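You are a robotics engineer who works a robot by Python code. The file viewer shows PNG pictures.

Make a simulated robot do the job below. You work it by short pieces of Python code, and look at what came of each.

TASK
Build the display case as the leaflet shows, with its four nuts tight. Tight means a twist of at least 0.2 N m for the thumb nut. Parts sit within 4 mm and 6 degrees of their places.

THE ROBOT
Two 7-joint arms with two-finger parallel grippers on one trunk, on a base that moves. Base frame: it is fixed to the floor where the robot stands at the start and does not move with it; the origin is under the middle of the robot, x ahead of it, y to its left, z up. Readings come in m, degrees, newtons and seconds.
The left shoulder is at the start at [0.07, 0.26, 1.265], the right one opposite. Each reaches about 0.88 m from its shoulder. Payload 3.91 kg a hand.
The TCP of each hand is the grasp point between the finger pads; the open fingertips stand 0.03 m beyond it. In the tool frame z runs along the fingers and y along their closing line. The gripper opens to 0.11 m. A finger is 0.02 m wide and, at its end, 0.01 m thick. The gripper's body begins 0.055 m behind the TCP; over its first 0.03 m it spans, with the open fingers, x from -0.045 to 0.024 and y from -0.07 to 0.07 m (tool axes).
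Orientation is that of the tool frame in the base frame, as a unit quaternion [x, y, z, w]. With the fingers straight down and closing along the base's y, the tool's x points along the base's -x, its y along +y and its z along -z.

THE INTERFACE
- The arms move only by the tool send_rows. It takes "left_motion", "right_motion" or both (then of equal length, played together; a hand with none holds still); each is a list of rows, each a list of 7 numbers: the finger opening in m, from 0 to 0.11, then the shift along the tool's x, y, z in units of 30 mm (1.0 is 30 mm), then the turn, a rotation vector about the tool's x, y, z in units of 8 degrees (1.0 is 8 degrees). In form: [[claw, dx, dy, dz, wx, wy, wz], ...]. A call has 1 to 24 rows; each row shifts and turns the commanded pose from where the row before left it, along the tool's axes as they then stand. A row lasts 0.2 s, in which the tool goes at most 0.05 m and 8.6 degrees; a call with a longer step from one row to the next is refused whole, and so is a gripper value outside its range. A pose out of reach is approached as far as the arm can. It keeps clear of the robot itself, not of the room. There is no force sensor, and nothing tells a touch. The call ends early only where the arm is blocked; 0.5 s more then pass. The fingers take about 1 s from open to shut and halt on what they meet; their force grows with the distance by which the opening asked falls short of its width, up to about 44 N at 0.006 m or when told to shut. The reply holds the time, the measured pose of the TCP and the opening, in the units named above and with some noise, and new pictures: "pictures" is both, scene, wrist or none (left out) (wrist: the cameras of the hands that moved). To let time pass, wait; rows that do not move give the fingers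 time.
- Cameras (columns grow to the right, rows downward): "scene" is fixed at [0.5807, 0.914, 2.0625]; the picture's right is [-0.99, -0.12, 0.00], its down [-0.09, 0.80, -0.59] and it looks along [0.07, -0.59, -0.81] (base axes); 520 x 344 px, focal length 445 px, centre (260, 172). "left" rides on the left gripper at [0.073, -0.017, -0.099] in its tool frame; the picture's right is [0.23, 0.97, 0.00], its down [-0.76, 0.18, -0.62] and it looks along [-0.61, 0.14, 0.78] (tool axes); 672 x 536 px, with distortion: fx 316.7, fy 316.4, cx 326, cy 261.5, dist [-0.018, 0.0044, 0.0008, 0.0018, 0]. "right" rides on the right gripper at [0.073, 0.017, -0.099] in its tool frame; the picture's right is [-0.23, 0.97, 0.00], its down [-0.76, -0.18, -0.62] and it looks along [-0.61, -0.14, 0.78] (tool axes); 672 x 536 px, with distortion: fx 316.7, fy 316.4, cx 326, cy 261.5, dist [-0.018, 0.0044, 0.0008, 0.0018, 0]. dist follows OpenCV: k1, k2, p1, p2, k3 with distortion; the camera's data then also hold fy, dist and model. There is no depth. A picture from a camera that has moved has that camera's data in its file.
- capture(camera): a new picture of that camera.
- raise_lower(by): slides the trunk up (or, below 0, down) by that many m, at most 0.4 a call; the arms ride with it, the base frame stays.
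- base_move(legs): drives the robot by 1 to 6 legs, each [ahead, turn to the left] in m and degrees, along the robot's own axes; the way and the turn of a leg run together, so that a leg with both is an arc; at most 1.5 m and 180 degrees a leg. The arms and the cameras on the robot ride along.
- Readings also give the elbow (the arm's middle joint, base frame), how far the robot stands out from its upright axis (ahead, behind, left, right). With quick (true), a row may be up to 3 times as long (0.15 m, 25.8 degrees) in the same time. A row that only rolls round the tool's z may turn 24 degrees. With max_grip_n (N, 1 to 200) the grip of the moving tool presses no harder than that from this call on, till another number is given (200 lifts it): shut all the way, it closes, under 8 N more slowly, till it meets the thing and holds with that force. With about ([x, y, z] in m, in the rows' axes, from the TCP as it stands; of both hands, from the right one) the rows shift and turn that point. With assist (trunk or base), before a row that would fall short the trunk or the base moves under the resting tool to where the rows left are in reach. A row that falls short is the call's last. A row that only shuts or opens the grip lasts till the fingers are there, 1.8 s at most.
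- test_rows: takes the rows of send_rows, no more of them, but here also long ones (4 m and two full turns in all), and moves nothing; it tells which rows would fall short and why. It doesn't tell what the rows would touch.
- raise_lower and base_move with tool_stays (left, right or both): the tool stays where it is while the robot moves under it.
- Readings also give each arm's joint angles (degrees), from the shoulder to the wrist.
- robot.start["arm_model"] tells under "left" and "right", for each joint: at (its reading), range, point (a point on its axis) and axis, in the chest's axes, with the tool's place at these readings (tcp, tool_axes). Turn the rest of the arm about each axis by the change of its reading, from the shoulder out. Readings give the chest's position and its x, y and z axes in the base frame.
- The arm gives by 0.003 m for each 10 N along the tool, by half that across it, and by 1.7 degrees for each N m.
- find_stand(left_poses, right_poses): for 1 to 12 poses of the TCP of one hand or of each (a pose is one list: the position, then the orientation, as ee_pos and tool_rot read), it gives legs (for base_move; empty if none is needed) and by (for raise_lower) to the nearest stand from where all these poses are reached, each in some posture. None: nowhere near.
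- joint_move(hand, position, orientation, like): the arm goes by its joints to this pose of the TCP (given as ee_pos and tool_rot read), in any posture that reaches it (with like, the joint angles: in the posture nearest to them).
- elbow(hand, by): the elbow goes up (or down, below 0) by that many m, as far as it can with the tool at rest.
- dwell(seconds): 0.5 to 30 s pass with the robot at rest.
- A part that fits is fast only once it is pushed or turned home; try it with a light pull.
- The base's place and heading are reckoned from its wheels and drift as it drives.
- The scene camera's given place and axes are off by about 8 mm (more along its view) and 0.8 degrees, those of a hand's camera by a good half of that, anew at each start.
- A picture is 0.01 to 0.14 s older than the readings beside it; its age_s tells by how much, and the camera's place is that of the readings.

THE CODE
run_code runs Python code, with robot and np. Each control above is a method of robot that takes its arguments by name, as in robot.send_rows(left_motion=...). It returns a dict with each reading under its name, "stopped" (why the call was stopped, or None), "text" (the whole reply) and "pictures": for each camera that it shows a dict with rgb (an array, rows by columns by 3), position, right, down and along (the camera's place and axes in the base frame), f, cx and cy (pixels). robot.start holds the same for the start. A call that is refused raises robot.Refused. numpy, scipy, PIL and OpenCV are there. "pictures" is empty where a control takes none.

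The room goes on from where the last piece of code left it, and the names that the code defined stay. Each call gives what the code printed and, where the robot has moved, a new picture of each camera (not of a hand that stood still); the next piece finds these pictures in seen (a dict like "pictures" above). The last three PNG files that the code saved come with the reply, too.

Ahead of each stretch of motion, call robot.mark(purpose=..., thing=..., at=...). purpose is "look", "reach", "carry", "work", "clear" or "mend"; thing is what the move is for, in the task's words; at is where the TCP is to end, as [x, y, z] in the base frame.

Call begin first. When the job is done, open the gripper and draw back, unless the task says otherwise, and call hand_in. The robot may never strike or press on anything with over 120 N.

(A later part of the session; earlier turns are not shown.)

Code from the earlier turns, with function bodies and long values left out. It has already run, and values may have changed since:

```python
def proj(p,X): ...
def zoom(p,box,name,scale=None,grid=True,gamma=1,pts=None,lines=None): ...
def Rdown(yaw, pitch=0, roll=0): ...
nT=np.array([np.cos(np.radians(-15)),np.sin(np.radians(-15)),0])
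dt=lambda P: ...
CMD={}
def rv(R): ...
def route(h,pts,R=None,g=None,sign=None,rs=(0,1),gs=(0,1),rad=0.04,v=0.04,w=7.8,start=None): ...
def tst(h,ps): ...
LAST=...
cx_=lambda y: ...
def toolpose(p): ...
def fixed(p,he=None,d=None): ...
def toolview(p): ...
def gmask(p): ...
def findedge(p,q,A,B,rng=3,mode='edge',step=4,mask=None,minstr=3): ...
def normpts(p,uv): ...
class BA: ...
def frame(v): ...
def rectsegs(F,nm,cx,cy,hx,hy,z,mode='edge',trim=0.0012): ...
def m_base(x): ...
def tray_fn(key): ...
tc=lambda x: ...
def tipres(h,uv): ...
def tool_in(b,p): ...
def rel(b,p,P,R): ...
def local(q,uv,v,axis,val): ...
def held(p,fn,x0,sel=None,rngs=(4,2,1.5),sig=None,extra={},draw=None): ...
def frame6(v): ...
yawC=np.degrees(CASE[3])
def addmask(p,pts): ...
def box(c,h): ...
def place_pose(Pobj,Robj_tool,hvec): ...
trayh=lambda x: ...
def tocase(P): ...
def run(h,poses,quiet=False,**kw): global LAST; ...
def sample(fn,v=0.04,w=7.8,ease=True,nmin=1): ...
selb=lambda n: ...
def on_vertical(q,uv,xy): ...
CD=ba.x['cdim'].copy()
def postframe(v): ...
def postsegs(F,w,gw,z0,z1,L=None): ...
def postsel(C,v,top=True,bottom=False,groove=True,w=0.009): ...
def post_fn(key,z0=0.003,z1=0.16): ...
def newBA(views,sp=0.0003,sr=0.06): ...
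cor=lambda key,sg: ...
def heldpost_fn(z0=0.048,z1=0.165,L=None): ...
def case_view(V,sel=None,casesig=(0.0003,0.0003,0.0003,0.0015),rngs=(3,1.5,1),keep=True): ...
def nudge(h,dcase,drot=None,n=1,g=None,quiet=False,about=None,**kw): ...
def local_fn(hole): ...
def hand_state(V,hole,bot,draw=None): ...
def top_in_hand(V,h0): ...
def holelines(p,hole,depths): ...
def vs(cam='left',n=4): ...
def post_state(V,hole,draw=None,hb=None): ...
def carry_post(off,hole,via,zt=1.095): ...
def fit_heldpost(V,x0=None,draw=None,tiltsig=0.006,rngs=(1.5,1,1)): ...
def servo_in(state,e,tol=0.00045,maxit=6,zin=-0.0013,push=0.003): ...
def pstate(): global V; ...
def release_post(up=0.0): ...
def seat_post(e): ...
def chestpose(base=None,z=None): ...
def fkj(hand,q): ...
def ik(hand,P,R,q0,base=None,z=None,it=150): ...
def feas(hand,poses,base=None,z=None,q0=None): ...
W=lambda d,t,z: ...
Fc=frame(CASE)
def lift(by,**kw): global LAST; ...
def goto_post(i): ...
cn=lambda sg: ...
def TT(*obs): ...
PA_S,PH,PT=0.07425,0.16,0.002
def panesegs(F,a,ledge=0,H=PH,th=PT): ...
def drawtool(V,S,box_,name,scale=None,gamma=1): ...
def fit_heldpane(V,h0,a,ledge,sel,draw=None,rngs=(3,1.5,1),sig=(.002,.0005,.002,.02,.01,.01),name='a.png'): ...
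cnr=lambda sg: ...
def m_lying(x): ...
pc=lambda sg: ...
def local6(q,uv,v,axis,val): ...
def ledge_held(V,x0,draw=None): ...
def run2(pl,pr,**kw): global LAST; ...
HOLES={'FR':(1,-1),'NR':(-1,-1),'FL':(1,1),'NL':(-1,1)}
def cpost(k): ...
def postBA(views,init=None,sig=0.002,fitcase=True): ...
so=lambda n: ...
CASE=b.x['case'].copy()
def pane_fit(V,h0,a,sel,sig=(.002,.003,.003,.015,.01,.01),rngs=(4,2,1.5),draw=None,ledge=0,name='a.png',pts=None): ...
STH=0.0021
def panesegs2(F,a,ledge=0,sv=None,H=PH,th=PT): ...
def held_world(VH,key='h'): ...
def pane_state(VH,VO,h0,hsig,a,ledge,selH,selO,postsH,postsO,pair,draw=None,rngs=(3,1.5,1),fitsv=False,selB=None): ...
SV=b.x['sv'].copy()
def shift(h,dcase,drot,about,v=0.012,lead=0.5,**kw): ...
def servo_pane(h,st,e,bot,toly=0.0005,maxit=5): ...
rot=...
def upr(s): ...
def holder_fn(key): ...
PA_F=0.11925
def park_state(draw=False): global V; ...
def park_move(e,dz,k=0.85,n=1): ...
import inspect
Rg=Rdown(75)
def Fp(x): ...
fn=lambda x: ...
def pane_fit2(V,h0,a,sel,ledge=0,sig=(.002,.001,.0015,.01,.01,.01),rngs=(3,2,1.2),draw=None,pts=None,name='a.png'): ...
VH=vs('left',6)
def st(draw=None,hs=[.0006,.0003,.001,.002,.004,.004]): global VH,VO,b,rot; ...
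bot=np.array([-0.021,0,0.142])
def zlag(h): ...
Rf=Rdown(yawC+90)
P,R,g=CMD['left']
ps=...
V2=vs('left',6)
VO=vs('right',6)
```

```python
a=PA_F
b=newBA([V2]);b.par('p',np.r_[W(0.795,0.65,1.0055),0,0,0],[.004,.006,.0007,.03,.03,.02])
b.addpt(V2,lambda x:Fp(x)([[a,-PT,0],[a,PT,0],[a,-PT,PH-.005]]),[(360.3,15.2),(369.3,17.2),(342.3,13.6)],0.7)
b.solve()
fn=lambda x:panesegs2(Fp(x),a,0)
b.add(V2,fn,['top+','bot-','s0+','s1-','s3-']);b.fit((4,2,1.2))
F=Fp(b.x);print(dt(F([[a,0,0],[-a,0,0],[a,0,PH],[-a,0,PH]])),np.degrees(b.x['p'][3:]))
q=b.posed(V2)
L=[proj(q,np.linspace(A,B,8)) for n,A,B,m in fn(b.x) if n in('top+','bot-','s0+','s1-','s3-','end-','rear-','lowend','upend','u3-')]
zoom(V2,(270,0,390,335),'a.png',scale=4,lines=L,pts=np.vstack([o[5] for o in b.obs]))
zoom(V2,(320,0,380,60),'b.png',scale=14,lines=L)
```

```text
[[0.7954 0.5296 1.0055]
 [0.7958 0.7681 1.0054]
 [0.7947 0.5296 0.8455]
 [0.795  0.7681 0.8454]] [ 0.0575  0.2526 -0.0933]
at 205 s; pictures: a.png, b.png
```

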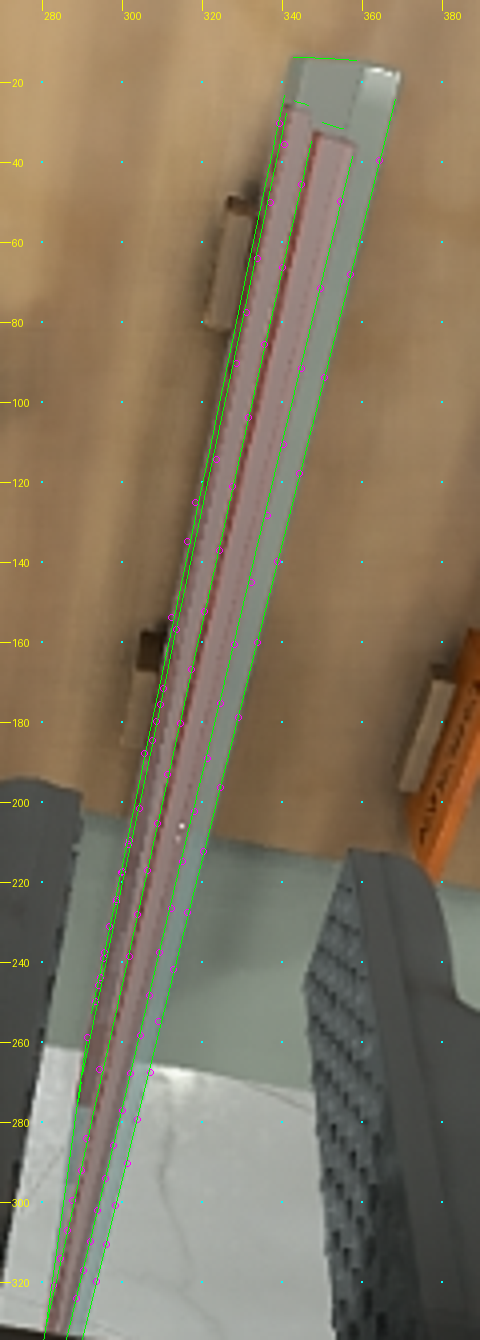

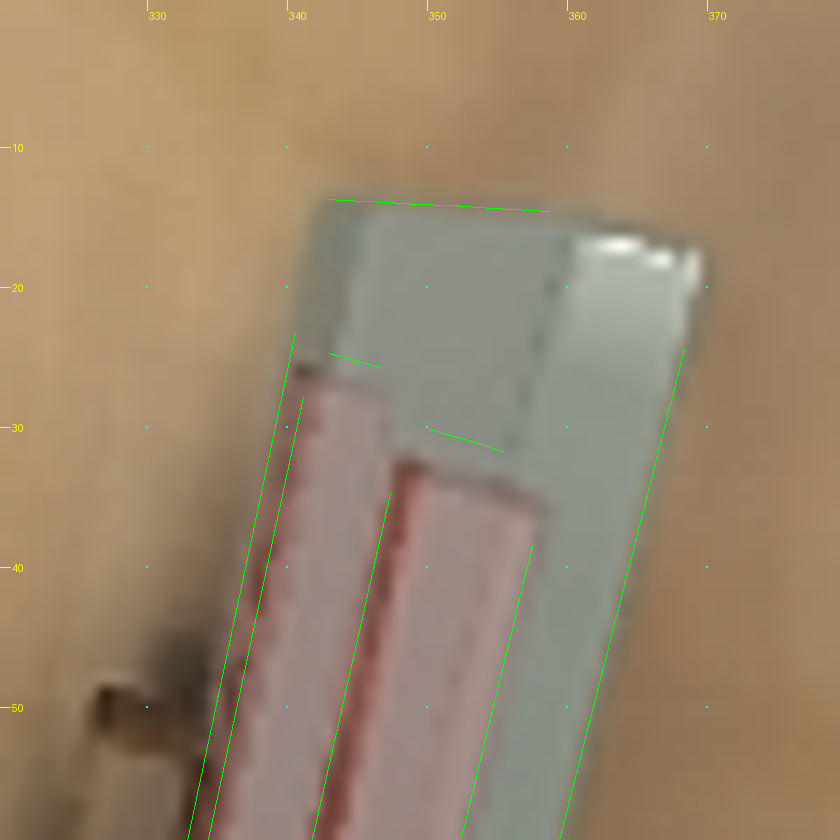

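```python
src=inspect.getsource(panesegs2).replace('sl=a-0.006','sl=a-0.0068');exec(src)
Gp=W(0.7972,0.6125,0.9878)
ps=route('left',[Gp+[0,0,0.04],Gp],R=Rdown(75.15),rs=(0,.4),rad=0.01,v=0.02,g=0.018,gs=(0.4,1))
run('left',ps)
V3=vs('left',5);Pt,Rt=toolpose(V3);print(dt(Pt),np.degrees(rv(Rt@Rg.T)))
dd=0.7955-dt(Pt)[0,0];print(dd)
P,R,g=CMD['left'];P1=P+np.clip(dd,-0.003,0.003)*nT
run('left',[(P1,R,0.012),(P1,R,0.0)],max_grip_n=200,quiet=True)
robot.mark(purpose='carry',thing='front pane',at=(Fc([-0.0799,-0.04,0.161-0.018])).tolist())
run('left',route('left',[P1+[0,0,0.05]],v=0.015))
V4=vs('left',6)
zoom(V4,(300,0,400,120),'b.png',scale=9)
```

```text
left t 207.0 pos [0.9261, 0.382, 0.9883] err mm [-2.5 -3.3  0.5] deg [ 0.3  -0.2  -0.59] grip 0.0175 q [85.6, 47.8, -128.7, 53.3, -52.7, 20.7, -146.9] chest z 1.4129 
    cam-cmd [-2.5 -4.4 -0.1] [ 0.12 -0.18 -0.49]
[[0.7958 0.6081 0.988 ]] [ 0.121  -0.1828 -0.3379]
-0.0002834237619113722
left t 209.4 pos [0.9281, 0.3819, 1.0372] err mm [-0.2 -3.5 -0.6] deg [-0.02 -0.16 -0.1 ] grip 0.0035 q [92.6, 50.4, -128.7, 58.3, -58.4, 19.6, -147.0] chest z 1.4129 
    cam-cmd [-1.7 -3.3 -0.9] [ 0.11 -0.07  0.09]
at 209 s; pictures: scene, left, b.png
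```

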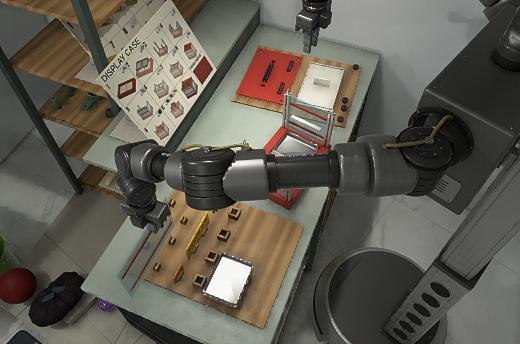

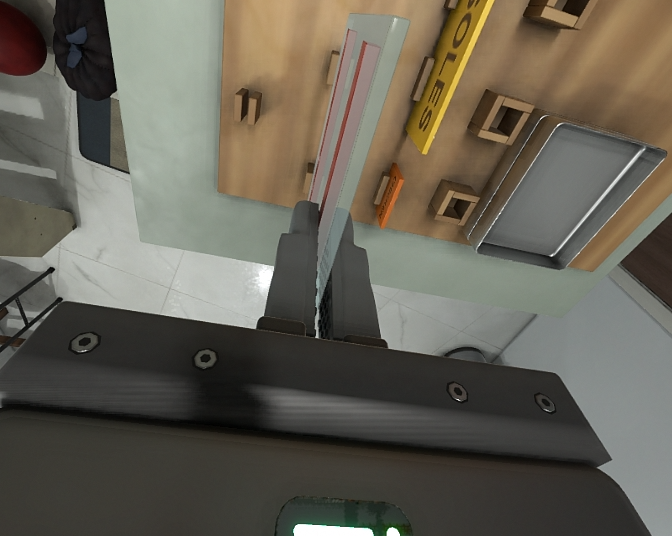

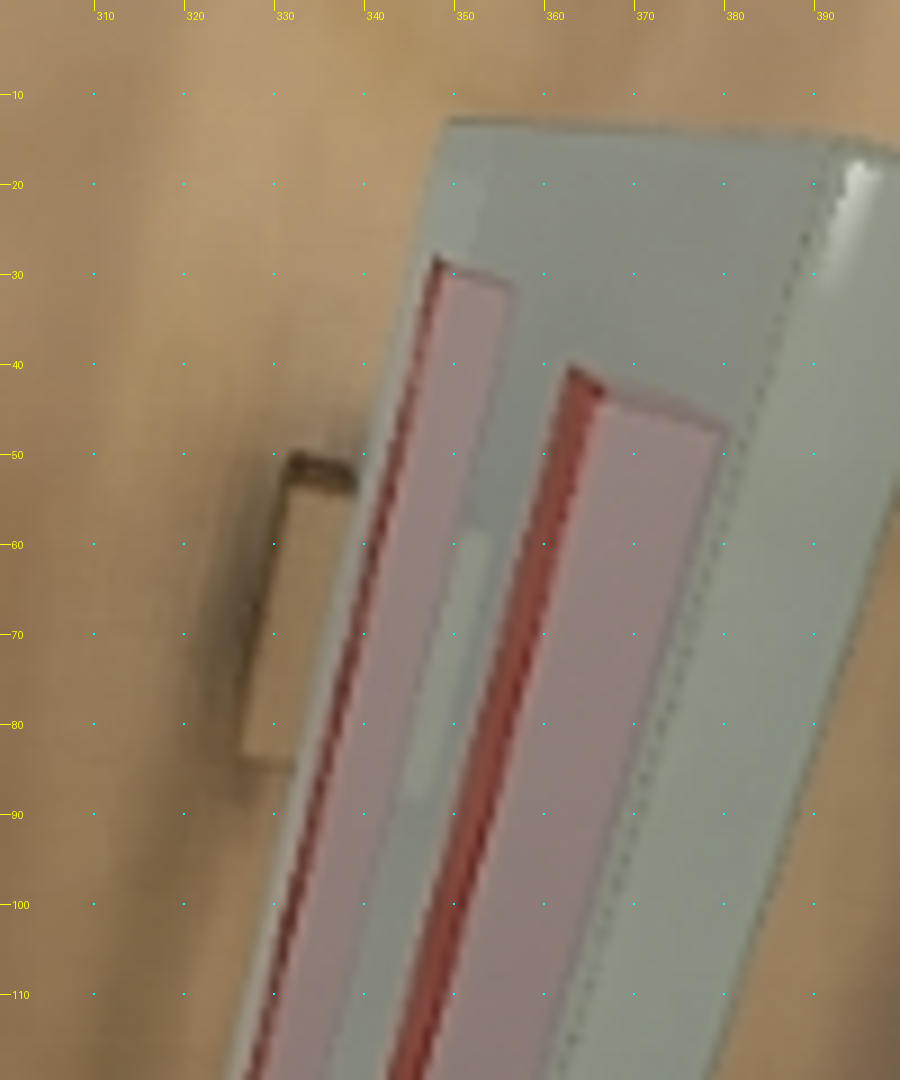

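```python
a=PA_F
h=pane_fit2(V4,np.array([-0.040,0,-0.0178,0,0,0]),a,None,0,pts=[([a,-PT,0],(393,14.8)),([a,-PT,PH-.005],(349,12.5)),([a-.0068,-STH,PH-SV[0]],(347.7,27.7)),([a-.0068,-STH,SV[1]],(362.6,39.7)),([a-.0068,STH,SV[0]],(380.3,47))])
selHF=['s2+','s3-','s0+','s1-','bot-','end-','top+','lowend']
hF=pane_fit2(V4,h,a,selHF,0,draw=(300,0,420,210))
Rf=Rdown(yawC+90)
Ph=Fc([-0.0799,hF[0],0.161+0.1425+0.029])
P,R,g=CMD['left']
ps=route('left',[np.r_[P[:2],1.10],Fc([-0.02,0.28,0.352]),Ph+[0,0,0.02],Ph],R=Rf,rs=(0.15,0.8),rad=0.05,v=0.028,w=5.5)
tst('left',ps)
for p_ in ps: 
    c=p_[0]+np.array([[0.079,0,0.1425],[-0.16,0,0.1425]])@p_[1].T
    print((np.array([tocase(c_) for c_ in c])).round(3).tolist())
pr=route('right',[Fc([0.05,-0.245,0.397])],v=0.03);tst('right',pr)
```

```text
pane [-40.66  -0.1  -18.28  -0.13   4.87   1.57] +- [0.1 0.7 1.2 2.  1.5 6.4] corners [[79.37, 0.11, 141.14], [-159.13, -0.27, 142.3]] [(10, 0.26)]
pane [-40.63  -0.06 -16.4   -2.82   3.47   0.79] +- [0.1 0.3 1.1 1.7 1.5 2.6] corners [[79.17, 0.48, 143.19], [-159.33, 0.29, 144.02]] [(46, 0.39)]
24 every row is in reach
[[0.152, 0.402, 0.021], [0.108, 0.637, 0.021]]
[[0.151, 0.401, 0.039], [0.107, 0.636, 0.039]]
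[[0.146, 0.395, 0.065], [0.102, 0.629, 0.065]]
[[0.136, 0.381, 0.086], [0.091, 0.616, 0.086]]
[[0.122, 0.364, 0.1], [0.078, 0.598, 0.1]]
[[0.106, 0.345, 0.113], [0.065, 0.58, 0.113]]
[[0.09, 0.326, 0.126], [0.052, 0.562, 0.126]]
[[0.075, 0.307, 0.139], [0.039, 0.543, 0.139]]
[[0.059, 0.288, 0.151], [0.026, 0.525, 0.151]]
[[0.043, 0.269, 0.164], [0.013, 0.506, 0.164]]
[[0.028, 0.25, 0.177], [0.0, 0.488, 0.177]]
[[0.012, 0.231, 0.189], [-0.013, 0.469, 0.189]]
[[-0.002, 0.21, 0.2], [-0.024, 0.448, 0.2]]
[[-0.014, 0.186, 0.207], [-0.033, 0.425, 0.207]]
[[-0.022, 0.161, 0.21], [-0.038, 0.399, 0.21]]
[[-0.028, 0.134, 0.21], [-0.042, 0.373, 0.21]]
[[-0.034, 0.107, 0.21], [-0.045, 0.346, 0.21]]
[[-0.04, 0.081, 0.21], [-0.048, 0.32, 0.21]]
[[-0.046, 0.054, 0.21], [-0.051, 0.293, 0.21]]
[[-0.052, 0.028, 0.21], [-0.054, 0.267, 0.21]]
[[-0.058, 0.001, 0.21], [-0.058, 0.24, 0.21]]
[[-0.063, -0.025, 0.21], [-0.063, 0.214, 0.21]]
[[-0.068, -0.052, 0.21], [-0.068, 0.187, 0.21]]
[[-0.073, -0.078, 0.21], [-0.073, 0.161, 0.21]]
[[-0.078, -0.105, 0.21], [-0.078, 0.134, 0.21]]
[[-0.08, -0.118, 0.199], [-0.08, 0.121, 0.199]]
[[-0.08, -0.119, 0.19], [-0.08, 0.12, 0.19]]
7 every row is in reach
at 209 s; pictures: scene, a.png
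```

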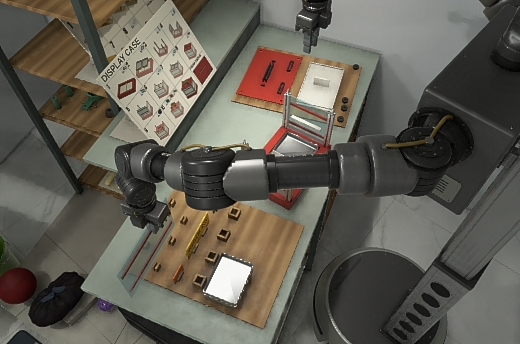

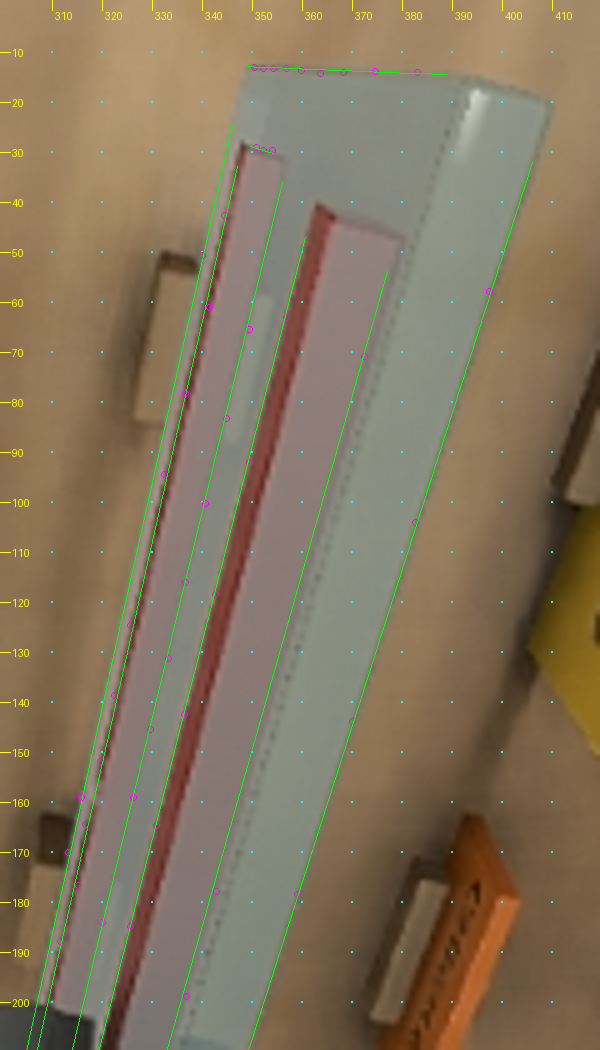

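```python
hF=np.array([-0.0406,-0.0001,-0.0175,-0.001,0.004,0.0008])
run2(ps,pr)
VH=vs('left',6);VO=vs('right',6)
zoom(VH,(0,0,672,400),'a.png',scale=2);zoom(VO,(0,0,400,340),'b.png',scale=3)
```

```text
left t 216.5 pos [0.5056, 0.0094, 1.2141] err mm [-2.2 -0.8 -1.6] deg [-0.1  -0.06 -0.18] grip 0.0035 q [114.9, 4.7, -107.5, 117.3, -65.3, 15.0, -58.8] chest z 1.4132 
right t 216.5 pos [0.5353, -0.2301, 1.2809] err mm [-1.2  0.1  0.7] deg [0.04 0.02 0.06] grip 0.0254 q [121.1, 11.9, -121.1, 86.4, -67.9, 32.1, -26.8] chest z 1.4132
at 216 s; pictures: scene, right, left, a.png, b.png
```

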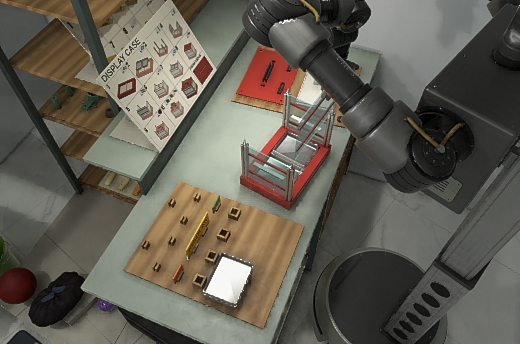

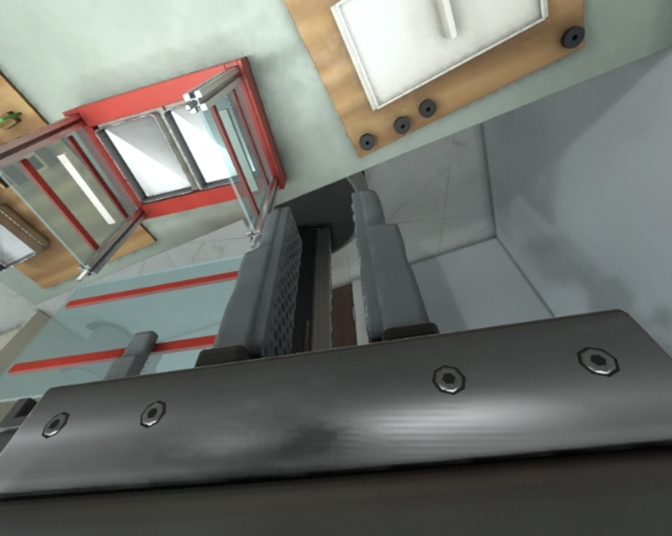

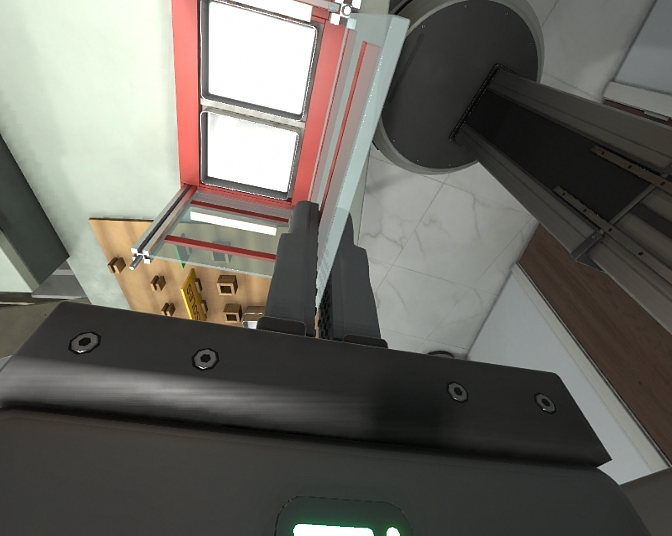

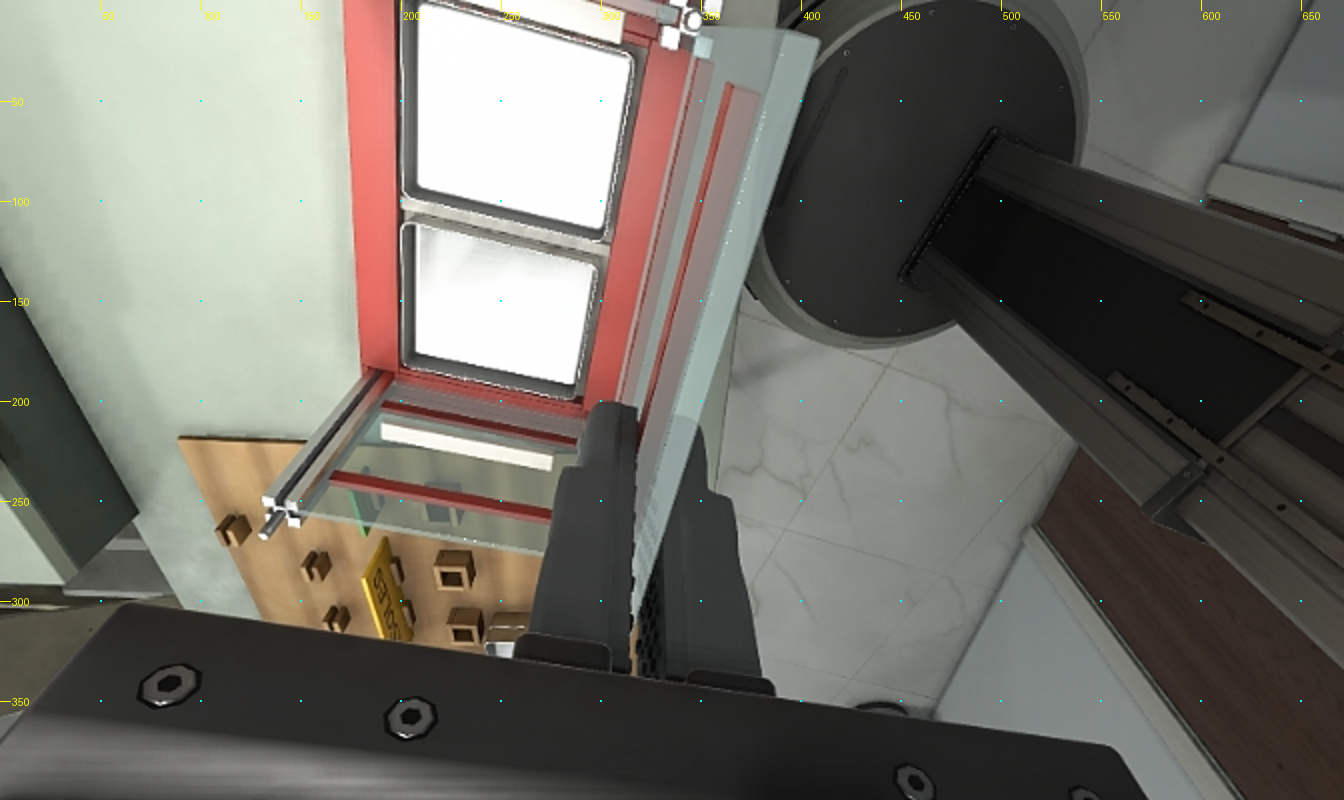

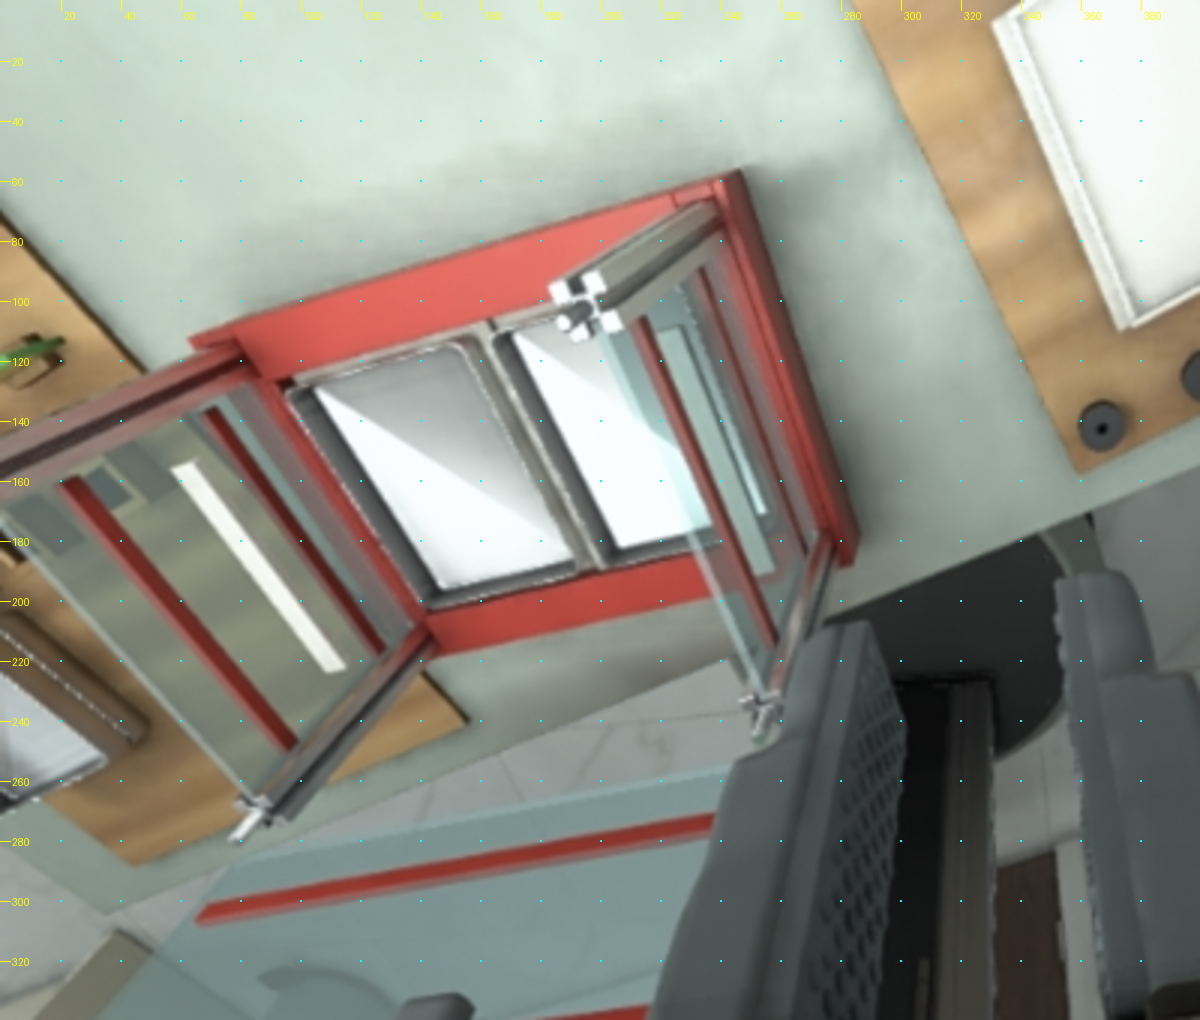

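```python
print([s[0] for s in m_base(dict(case=CASE,cdim=CD))],so if not callable(so) else 'fn')
selOF=['bot-','rear-','s3-','s2-','u3-']
PA=PA_F;LATAX=0
def st(draw=None,hs=[.0004,.0002,.001,.0015,.003,.0015]):
    global VH,VO,b,rot
    VH=vs('left',6);VO=vs('right',6)
    e,rot,b=pane_state(VH,VO,hF,hs,PA_F,0,selHF,selOF,['NR','FL'],['NR','NL','FR'],('NR','NL'),draw=draw)
    return e
e=st(draw=[(110,0,420,290),(40,50,300,330)])
print({k:(b.x['P'+k]*1000).round(2) for k in HOLES},b.x['case'])
zoom(VH,(315,0,385,60),'c.png',scale=14)
```

```text
['ox+', 'ox-', 'oy+', 'oy-', 'px+', 'px-', 'py+', 'py-', 'fx+', 'fx-', 'fy+', 'fy-', 'hFLx+', 'hFLx-', 'hFLy+', 'hFLy-', 'hFRx+', 'hFRx-', 'hFRy+', 'hFRy-', 'hNLx+', 'hNLx-', 'hNLy+', 'hNLy-', 'hNRx+', 'hNRx-', 'hNRy+', 'hNRy-'] fn
bottom-posts mm [-3.01 -4.3  28.69] rot deg [-0.4  -0.03  0.05] | h [-40.6  -0.2 -17.7  -1.9   5.4   0.2] res [0.37, 0.1, 0.14, 0.35, 0.25, 0.19, 0.24, 0.23]
{'FR': array([-0.07, -0.08, -0.39,  8.84]), 'NR': array([-0.2 , -0.05,  0.11,  5.58]), 'FL': array([-0.22, -0.54, -0.15, -0.38]), 'NL': array([ 0.22, -0.58, -0.49, -0.7 ])} [ 0.5979  0.0123  0.883  -0.4469]
at 216 s; pictures: a.png, b.png, c.png
```

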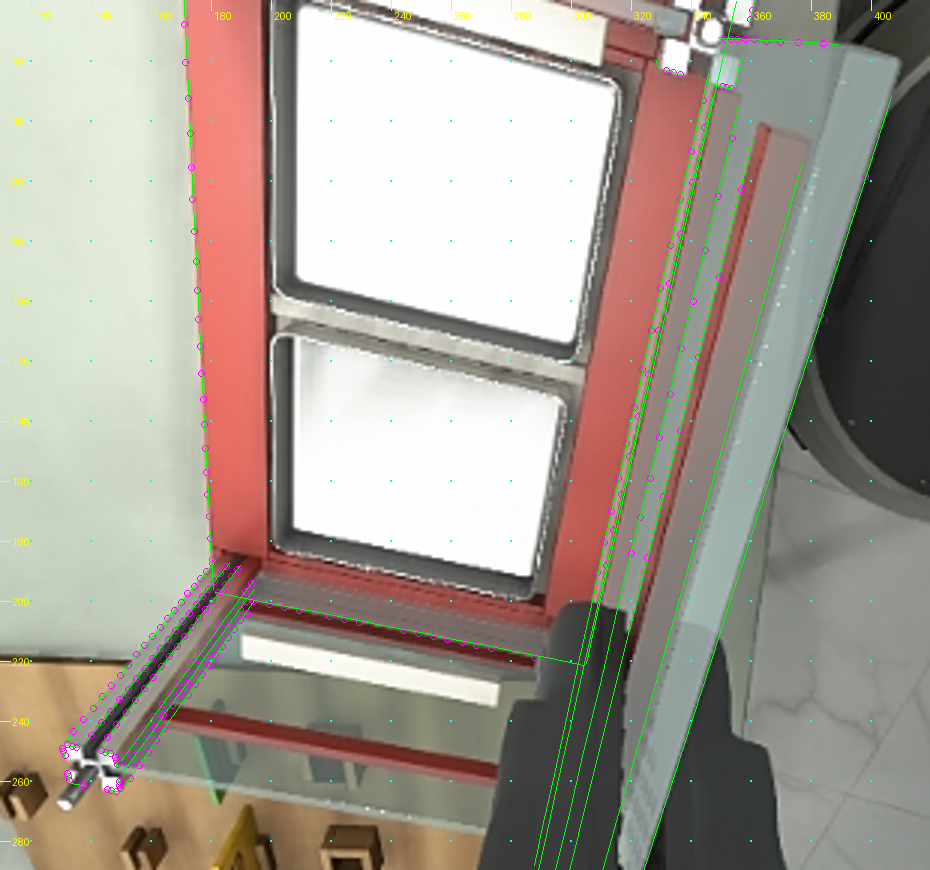

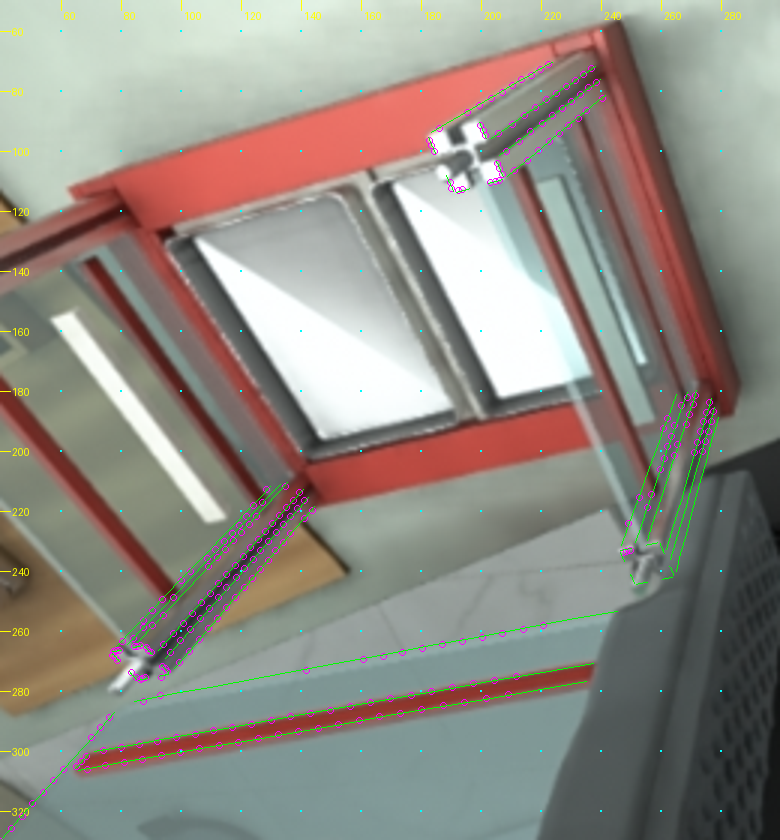

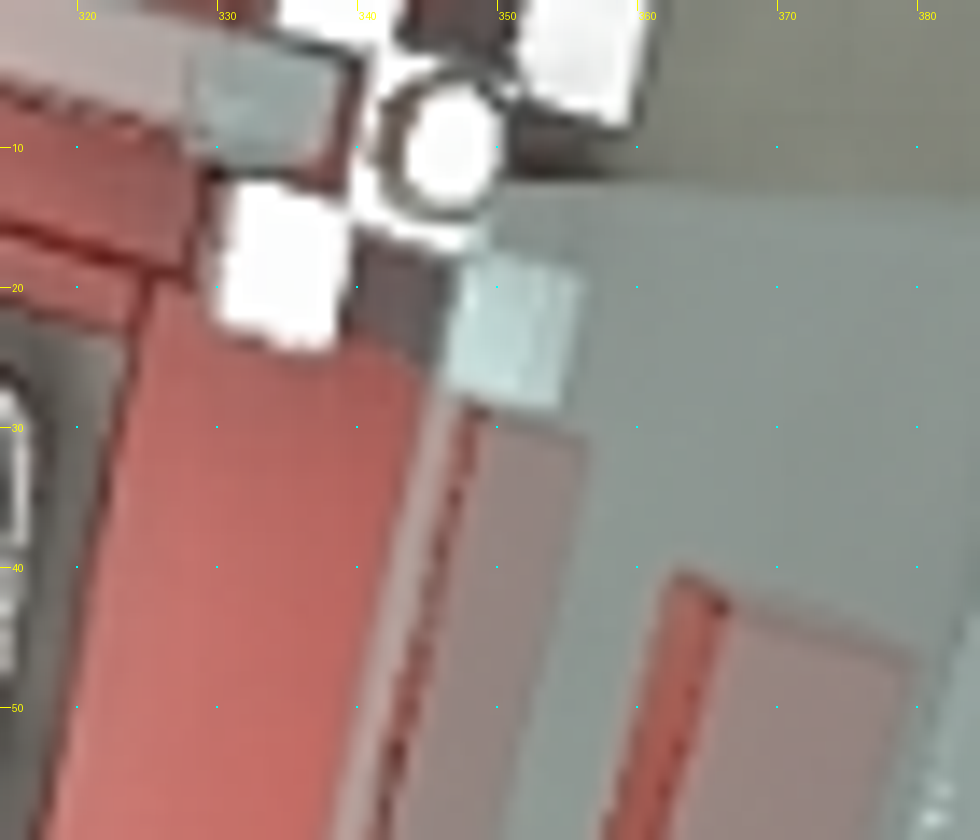

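```python
bot=np.array([-0.0406,0,0.142])
shift('left',[-e[0]*0.9,-e[1]*0.95,-(e[2]-0.004)],-rot*0.8,bot,v=0.008,lead=0.3)
e=st(draw=[(300,0,400,100),(40,200,300,330)])
zoom(VH,(320,0,390,60),'c.png',scale=14)
```

```text
left t 218.0 pos [0.509, 0.012, 1.189] err mm [-2.7 -0.  -1.8] deg [ 0.02  0.04 -0.14] grip 0.0035 q [112.5, 4.5, -110.4, 116.7, -63.9, 12.2, -59.9] chest z 1.413 
    cam-cmd [-2.5 -2.7 -2.4] [-0.09  0.02 -0.07]
bottom-posts mm [0.07 0.66 3.09] rot deg [0.01 0.21 0.1 ] | h [-40.6  -0.1 -17.5  -2.    4.2   0. ] res [0.24, 0.14, 0.14, 0.34, 0.23, 0.19, 0.24, 0.23]
at 218 s; pictures: scene, left, a.png, b.png, c.png
```

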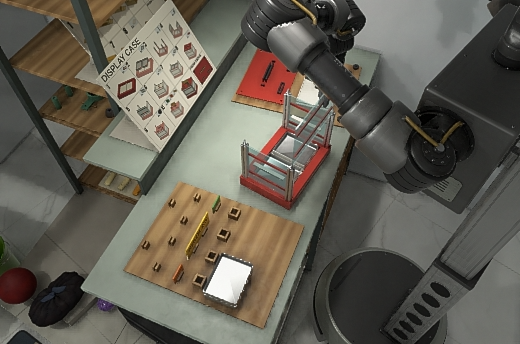

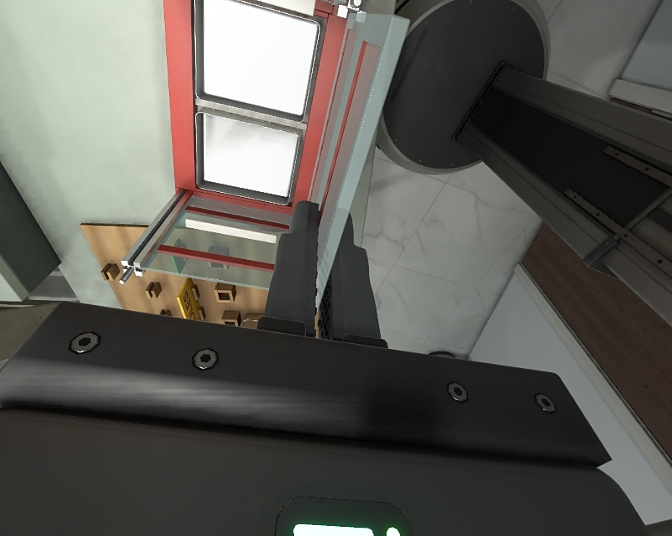

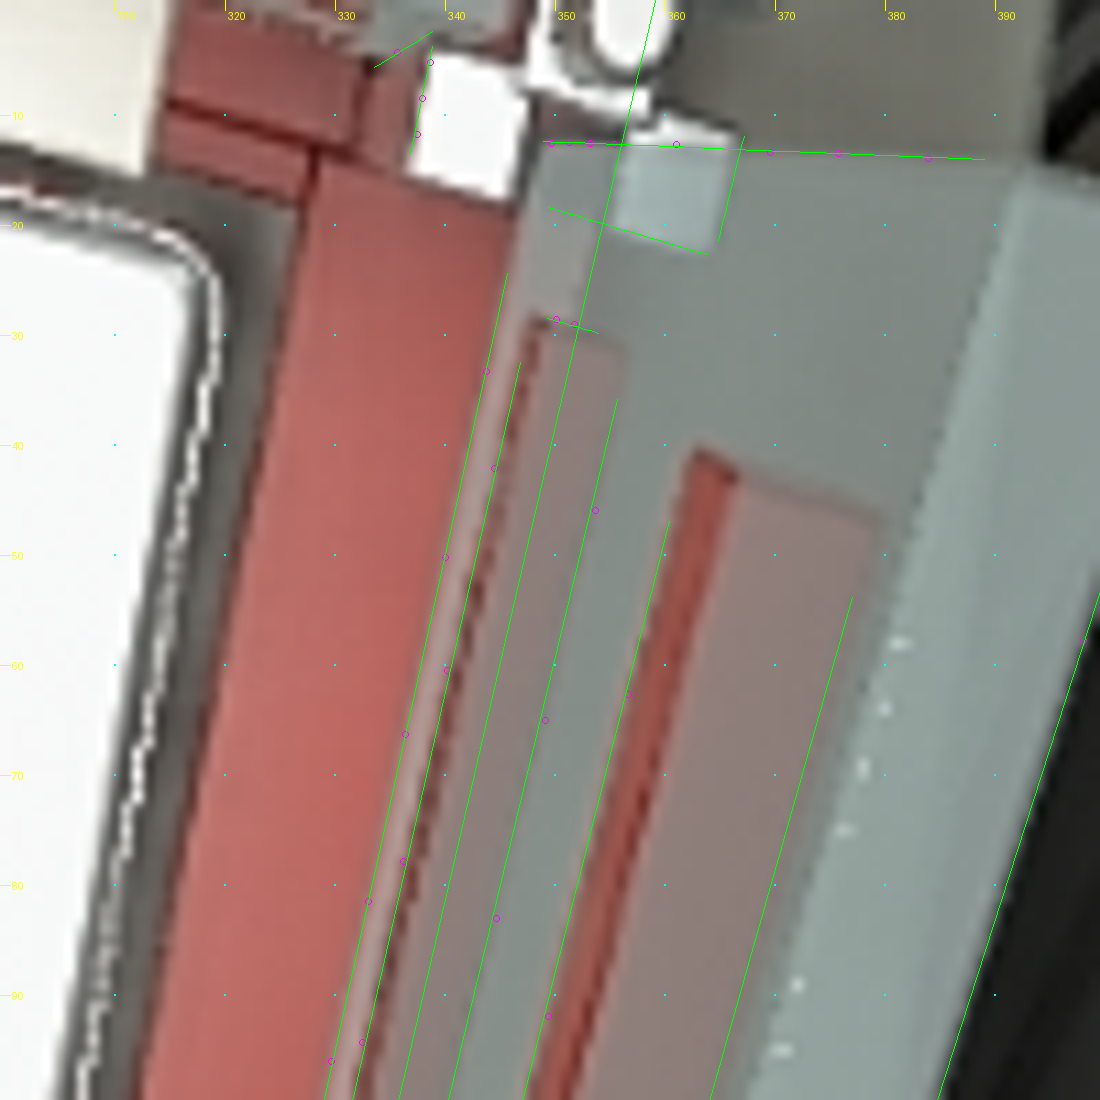

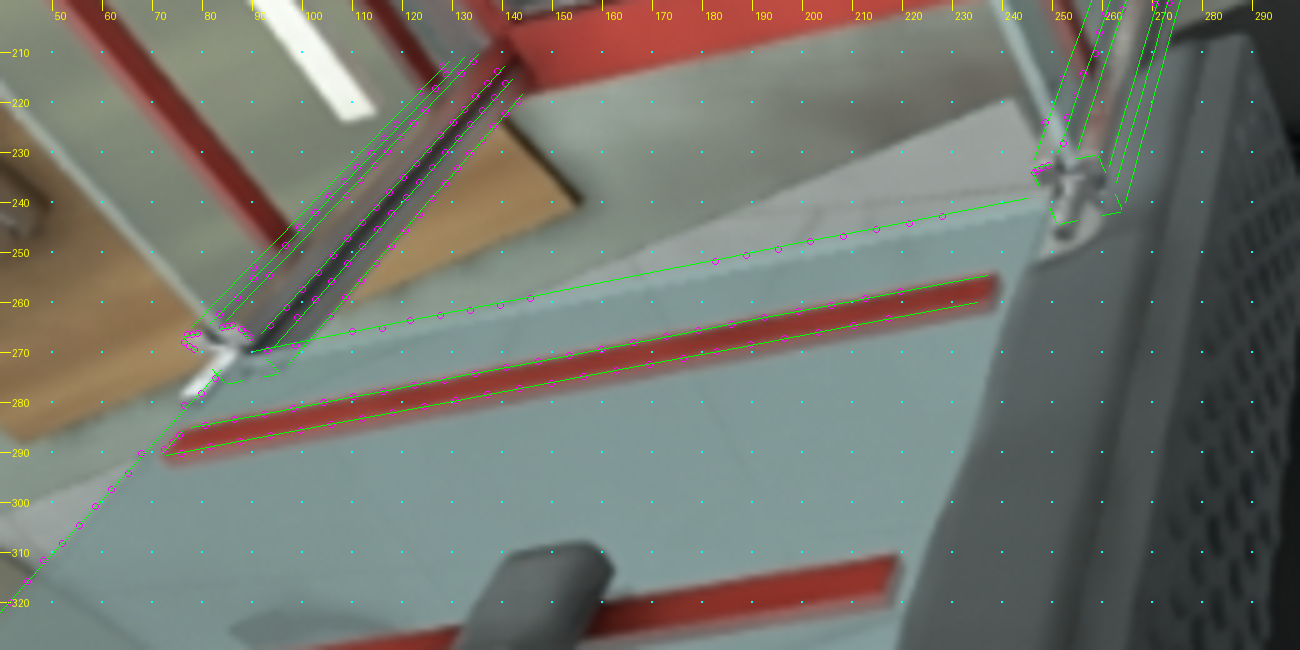

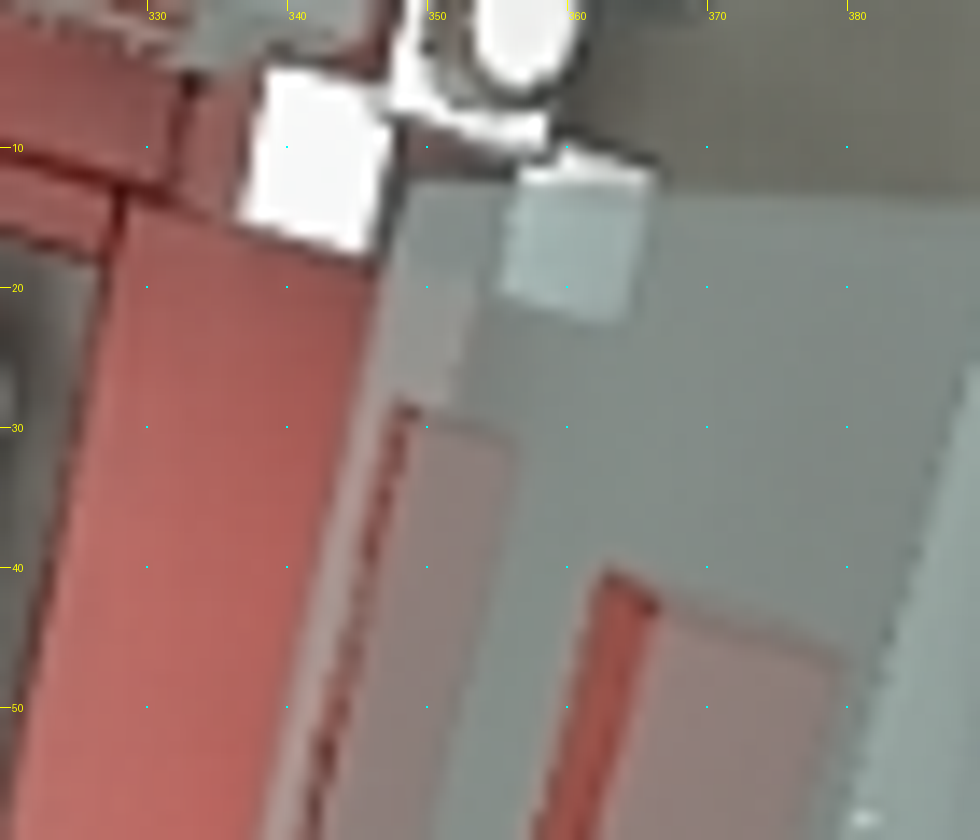

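```python
shift('left',[0,-0.0004,-(e[2]+0.011)],[0,-0.08,-0.04],bot,v=0.006)
e=st(draw=[(300,0,400,100),(40,200,300,330)]);print('lag',zlag('left'))
```

```text
left t 219.4 pos [0.5091, 0.0121, 1.1742] err mm [-2.2  0.4 -2.5] deg [ 0.05  0.12 -0.1 ] grip 0.0035 q [110.8, 4.2, -111.3, 116.7, -63.6, 10.2, -60.0] chest z 1.413 
    cam-cmd [-3.2 -0.3 -3. ] [-0.02  0.22 -0.08]
bottom-posts mm [ -0.79   1.69 -11.31] rot deg [0.05 0.16 0.06] | h [-40.6  -0.1 -17.5  -1.9   4.   -0.1] res [0.23, 0.05, 0.14, 0.28, 0.25, 0.21, 0.26, 0.24]
lag 0.002756691427101998
at 219 s; pictures: scene, left, a.png, b.png
```

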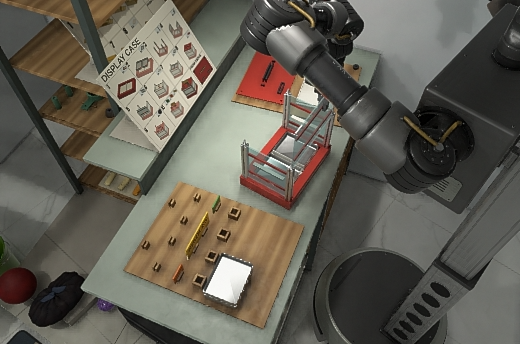

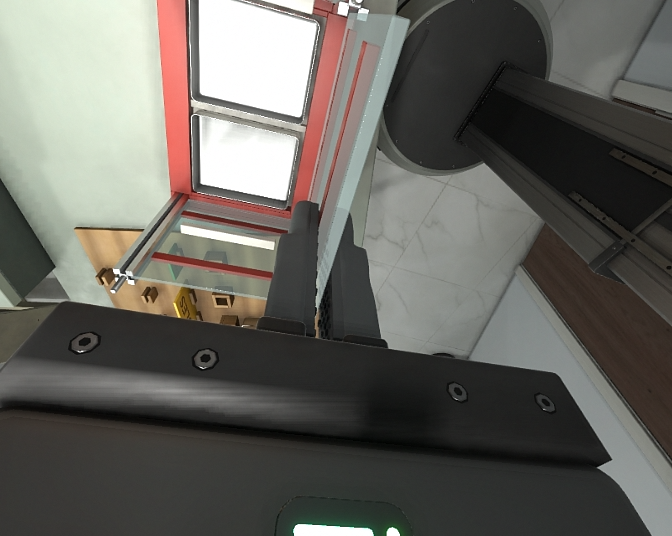

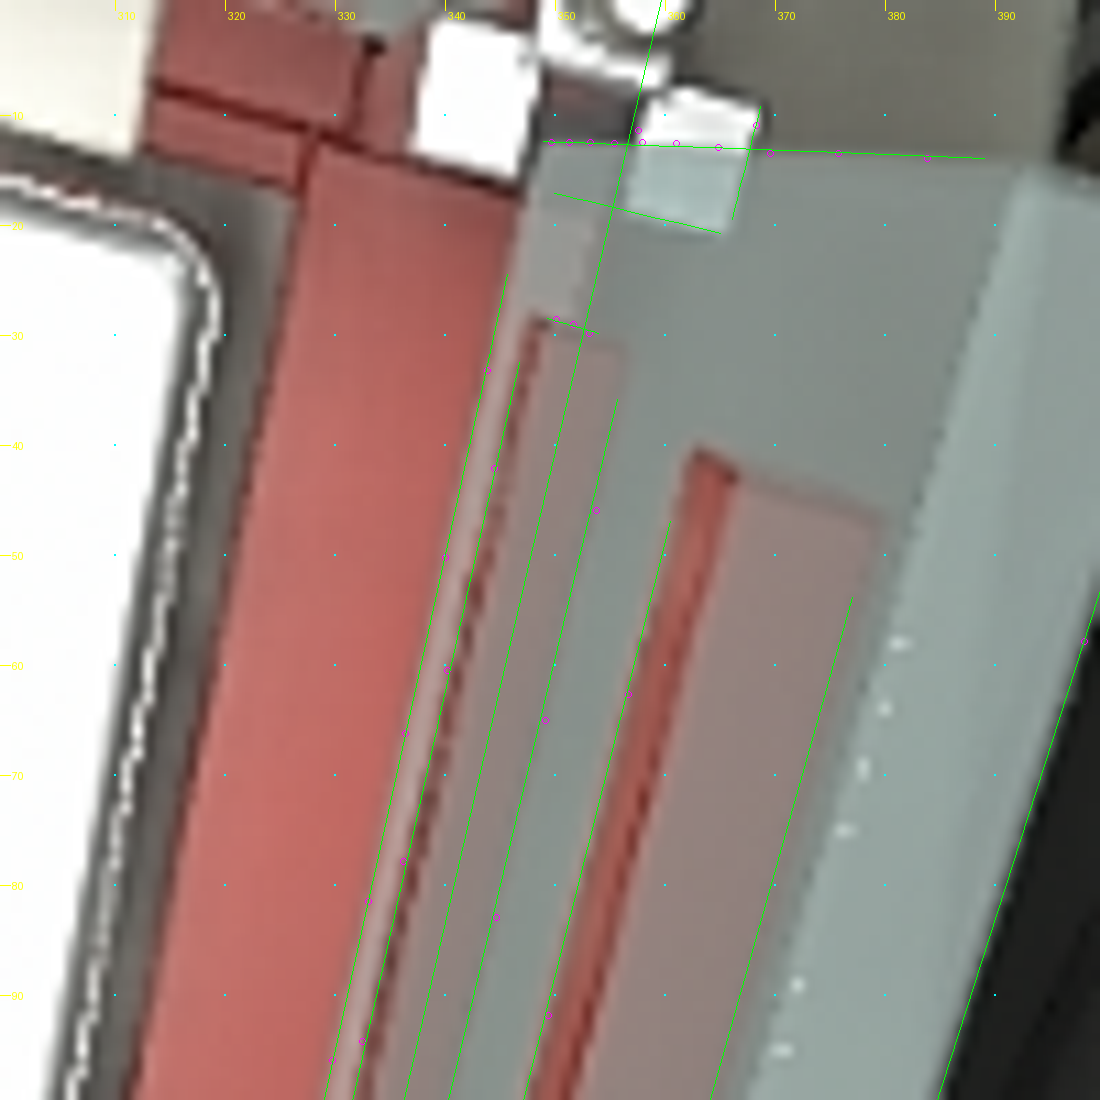

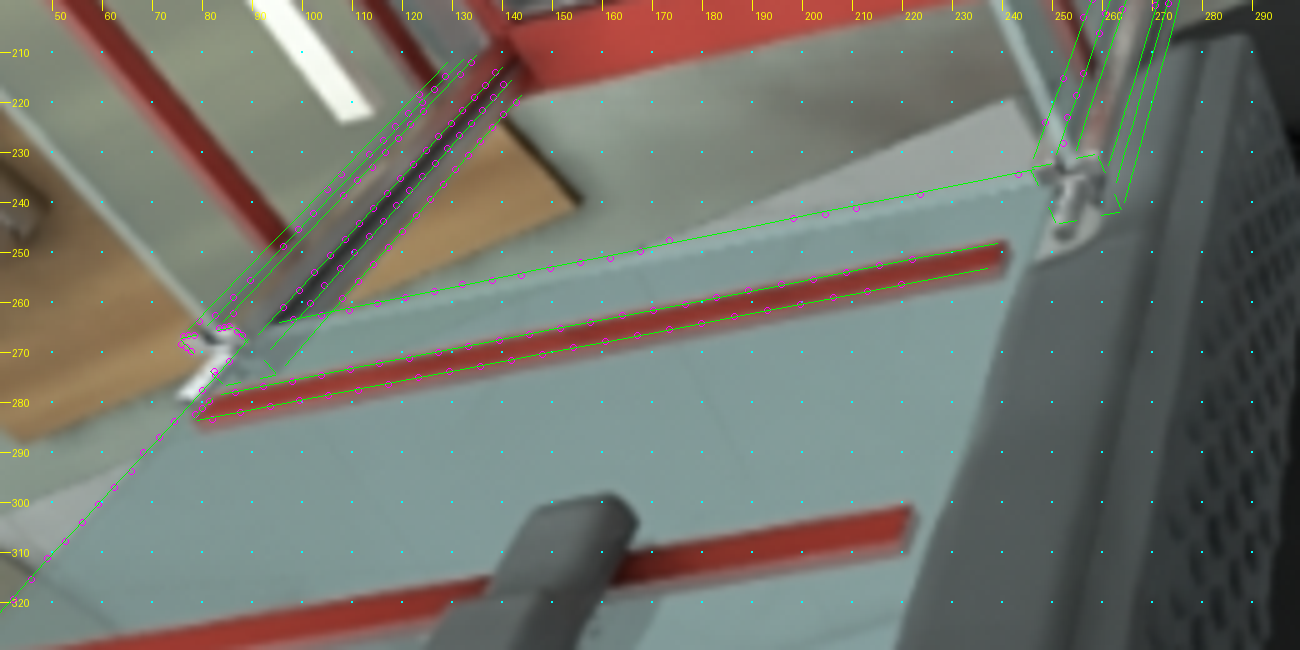

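```python
ok=True
for zt in (-0.07,-0.150):
    shift('left',[-e[0]*.8,-e[1]*.8,zt-e[2]],-rot*0.6,bot,v=0.016,quiet=True)
    e=st();print('lag',zlag('left'),LAST['left_grip_width'])
    if abs(e[2]-zt)>0.004: ok=False;break
if ok and abs(e[0])<0.002 and abs(e[1])<0.003:
    robot.mark(purpose='work',thing='front pane',at=(CMD['left'][0]-[0,0,0.01]).tolist())
    shift('left',[-e[0]*.6,-e[1]*.6,-0.1607-e[2]-0.004],[0,0,0],bot,v=0.006)
    e=st(draw=[(0,0,672,340),(40,150,320,330)]);print('lag',zlag('left'))
```

```text
bottom-posts mm [  0.16  -0.92 -69.35] rot deg [ 0.14 -0.09  0.12] | h [-40.6  -0.1 -17.5  -2.2   4.6  -0.8] res [0.2, 0.33, 0.11, 0.25, 0.27, 0.21, 0.27, 0.21]
lag 0.0015112055870400987 0.0035
bottom-posts mm [   0.16   -0.06 -149.95] rot deg [-0.05  0.47  0.23] | h [-40.8  -0.  -17.2  -2.6   5.1  -1.8] res [0.12, 0.22, 0.14, 0.32, 0.37, 0.19, 0.24, 0.26]
lag 0.002016667603697009 0.0035
left t 224.3 pos [0.5097, 0.0115, 1.0237] err mm [-1.7  0.1  1. ] deg [ 0.17  0.11 -0.09] grip 0.0035 q [93.0, 0.4, -122.4, 106.1, -58.1, -5.4, -67.8] chest z 1.4137 
    cam-cmd [-2.  -1.9  2.5] [ 0.    0.09 -0.01]
bottom-posts mm [  -0.     -0.34 -161.53] rot deg [-0.1   0.19  0.14] | h [-40.6  -0.  -16.5  -1.9   4.5  -1. ] res [0.11, 0.2, 0.2, 0.21, 0.27, 0.17, 0.25, 0.28]
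lag -0.001762237389392629
at 224 s; pictures: scene, left, a.png, b.png
```

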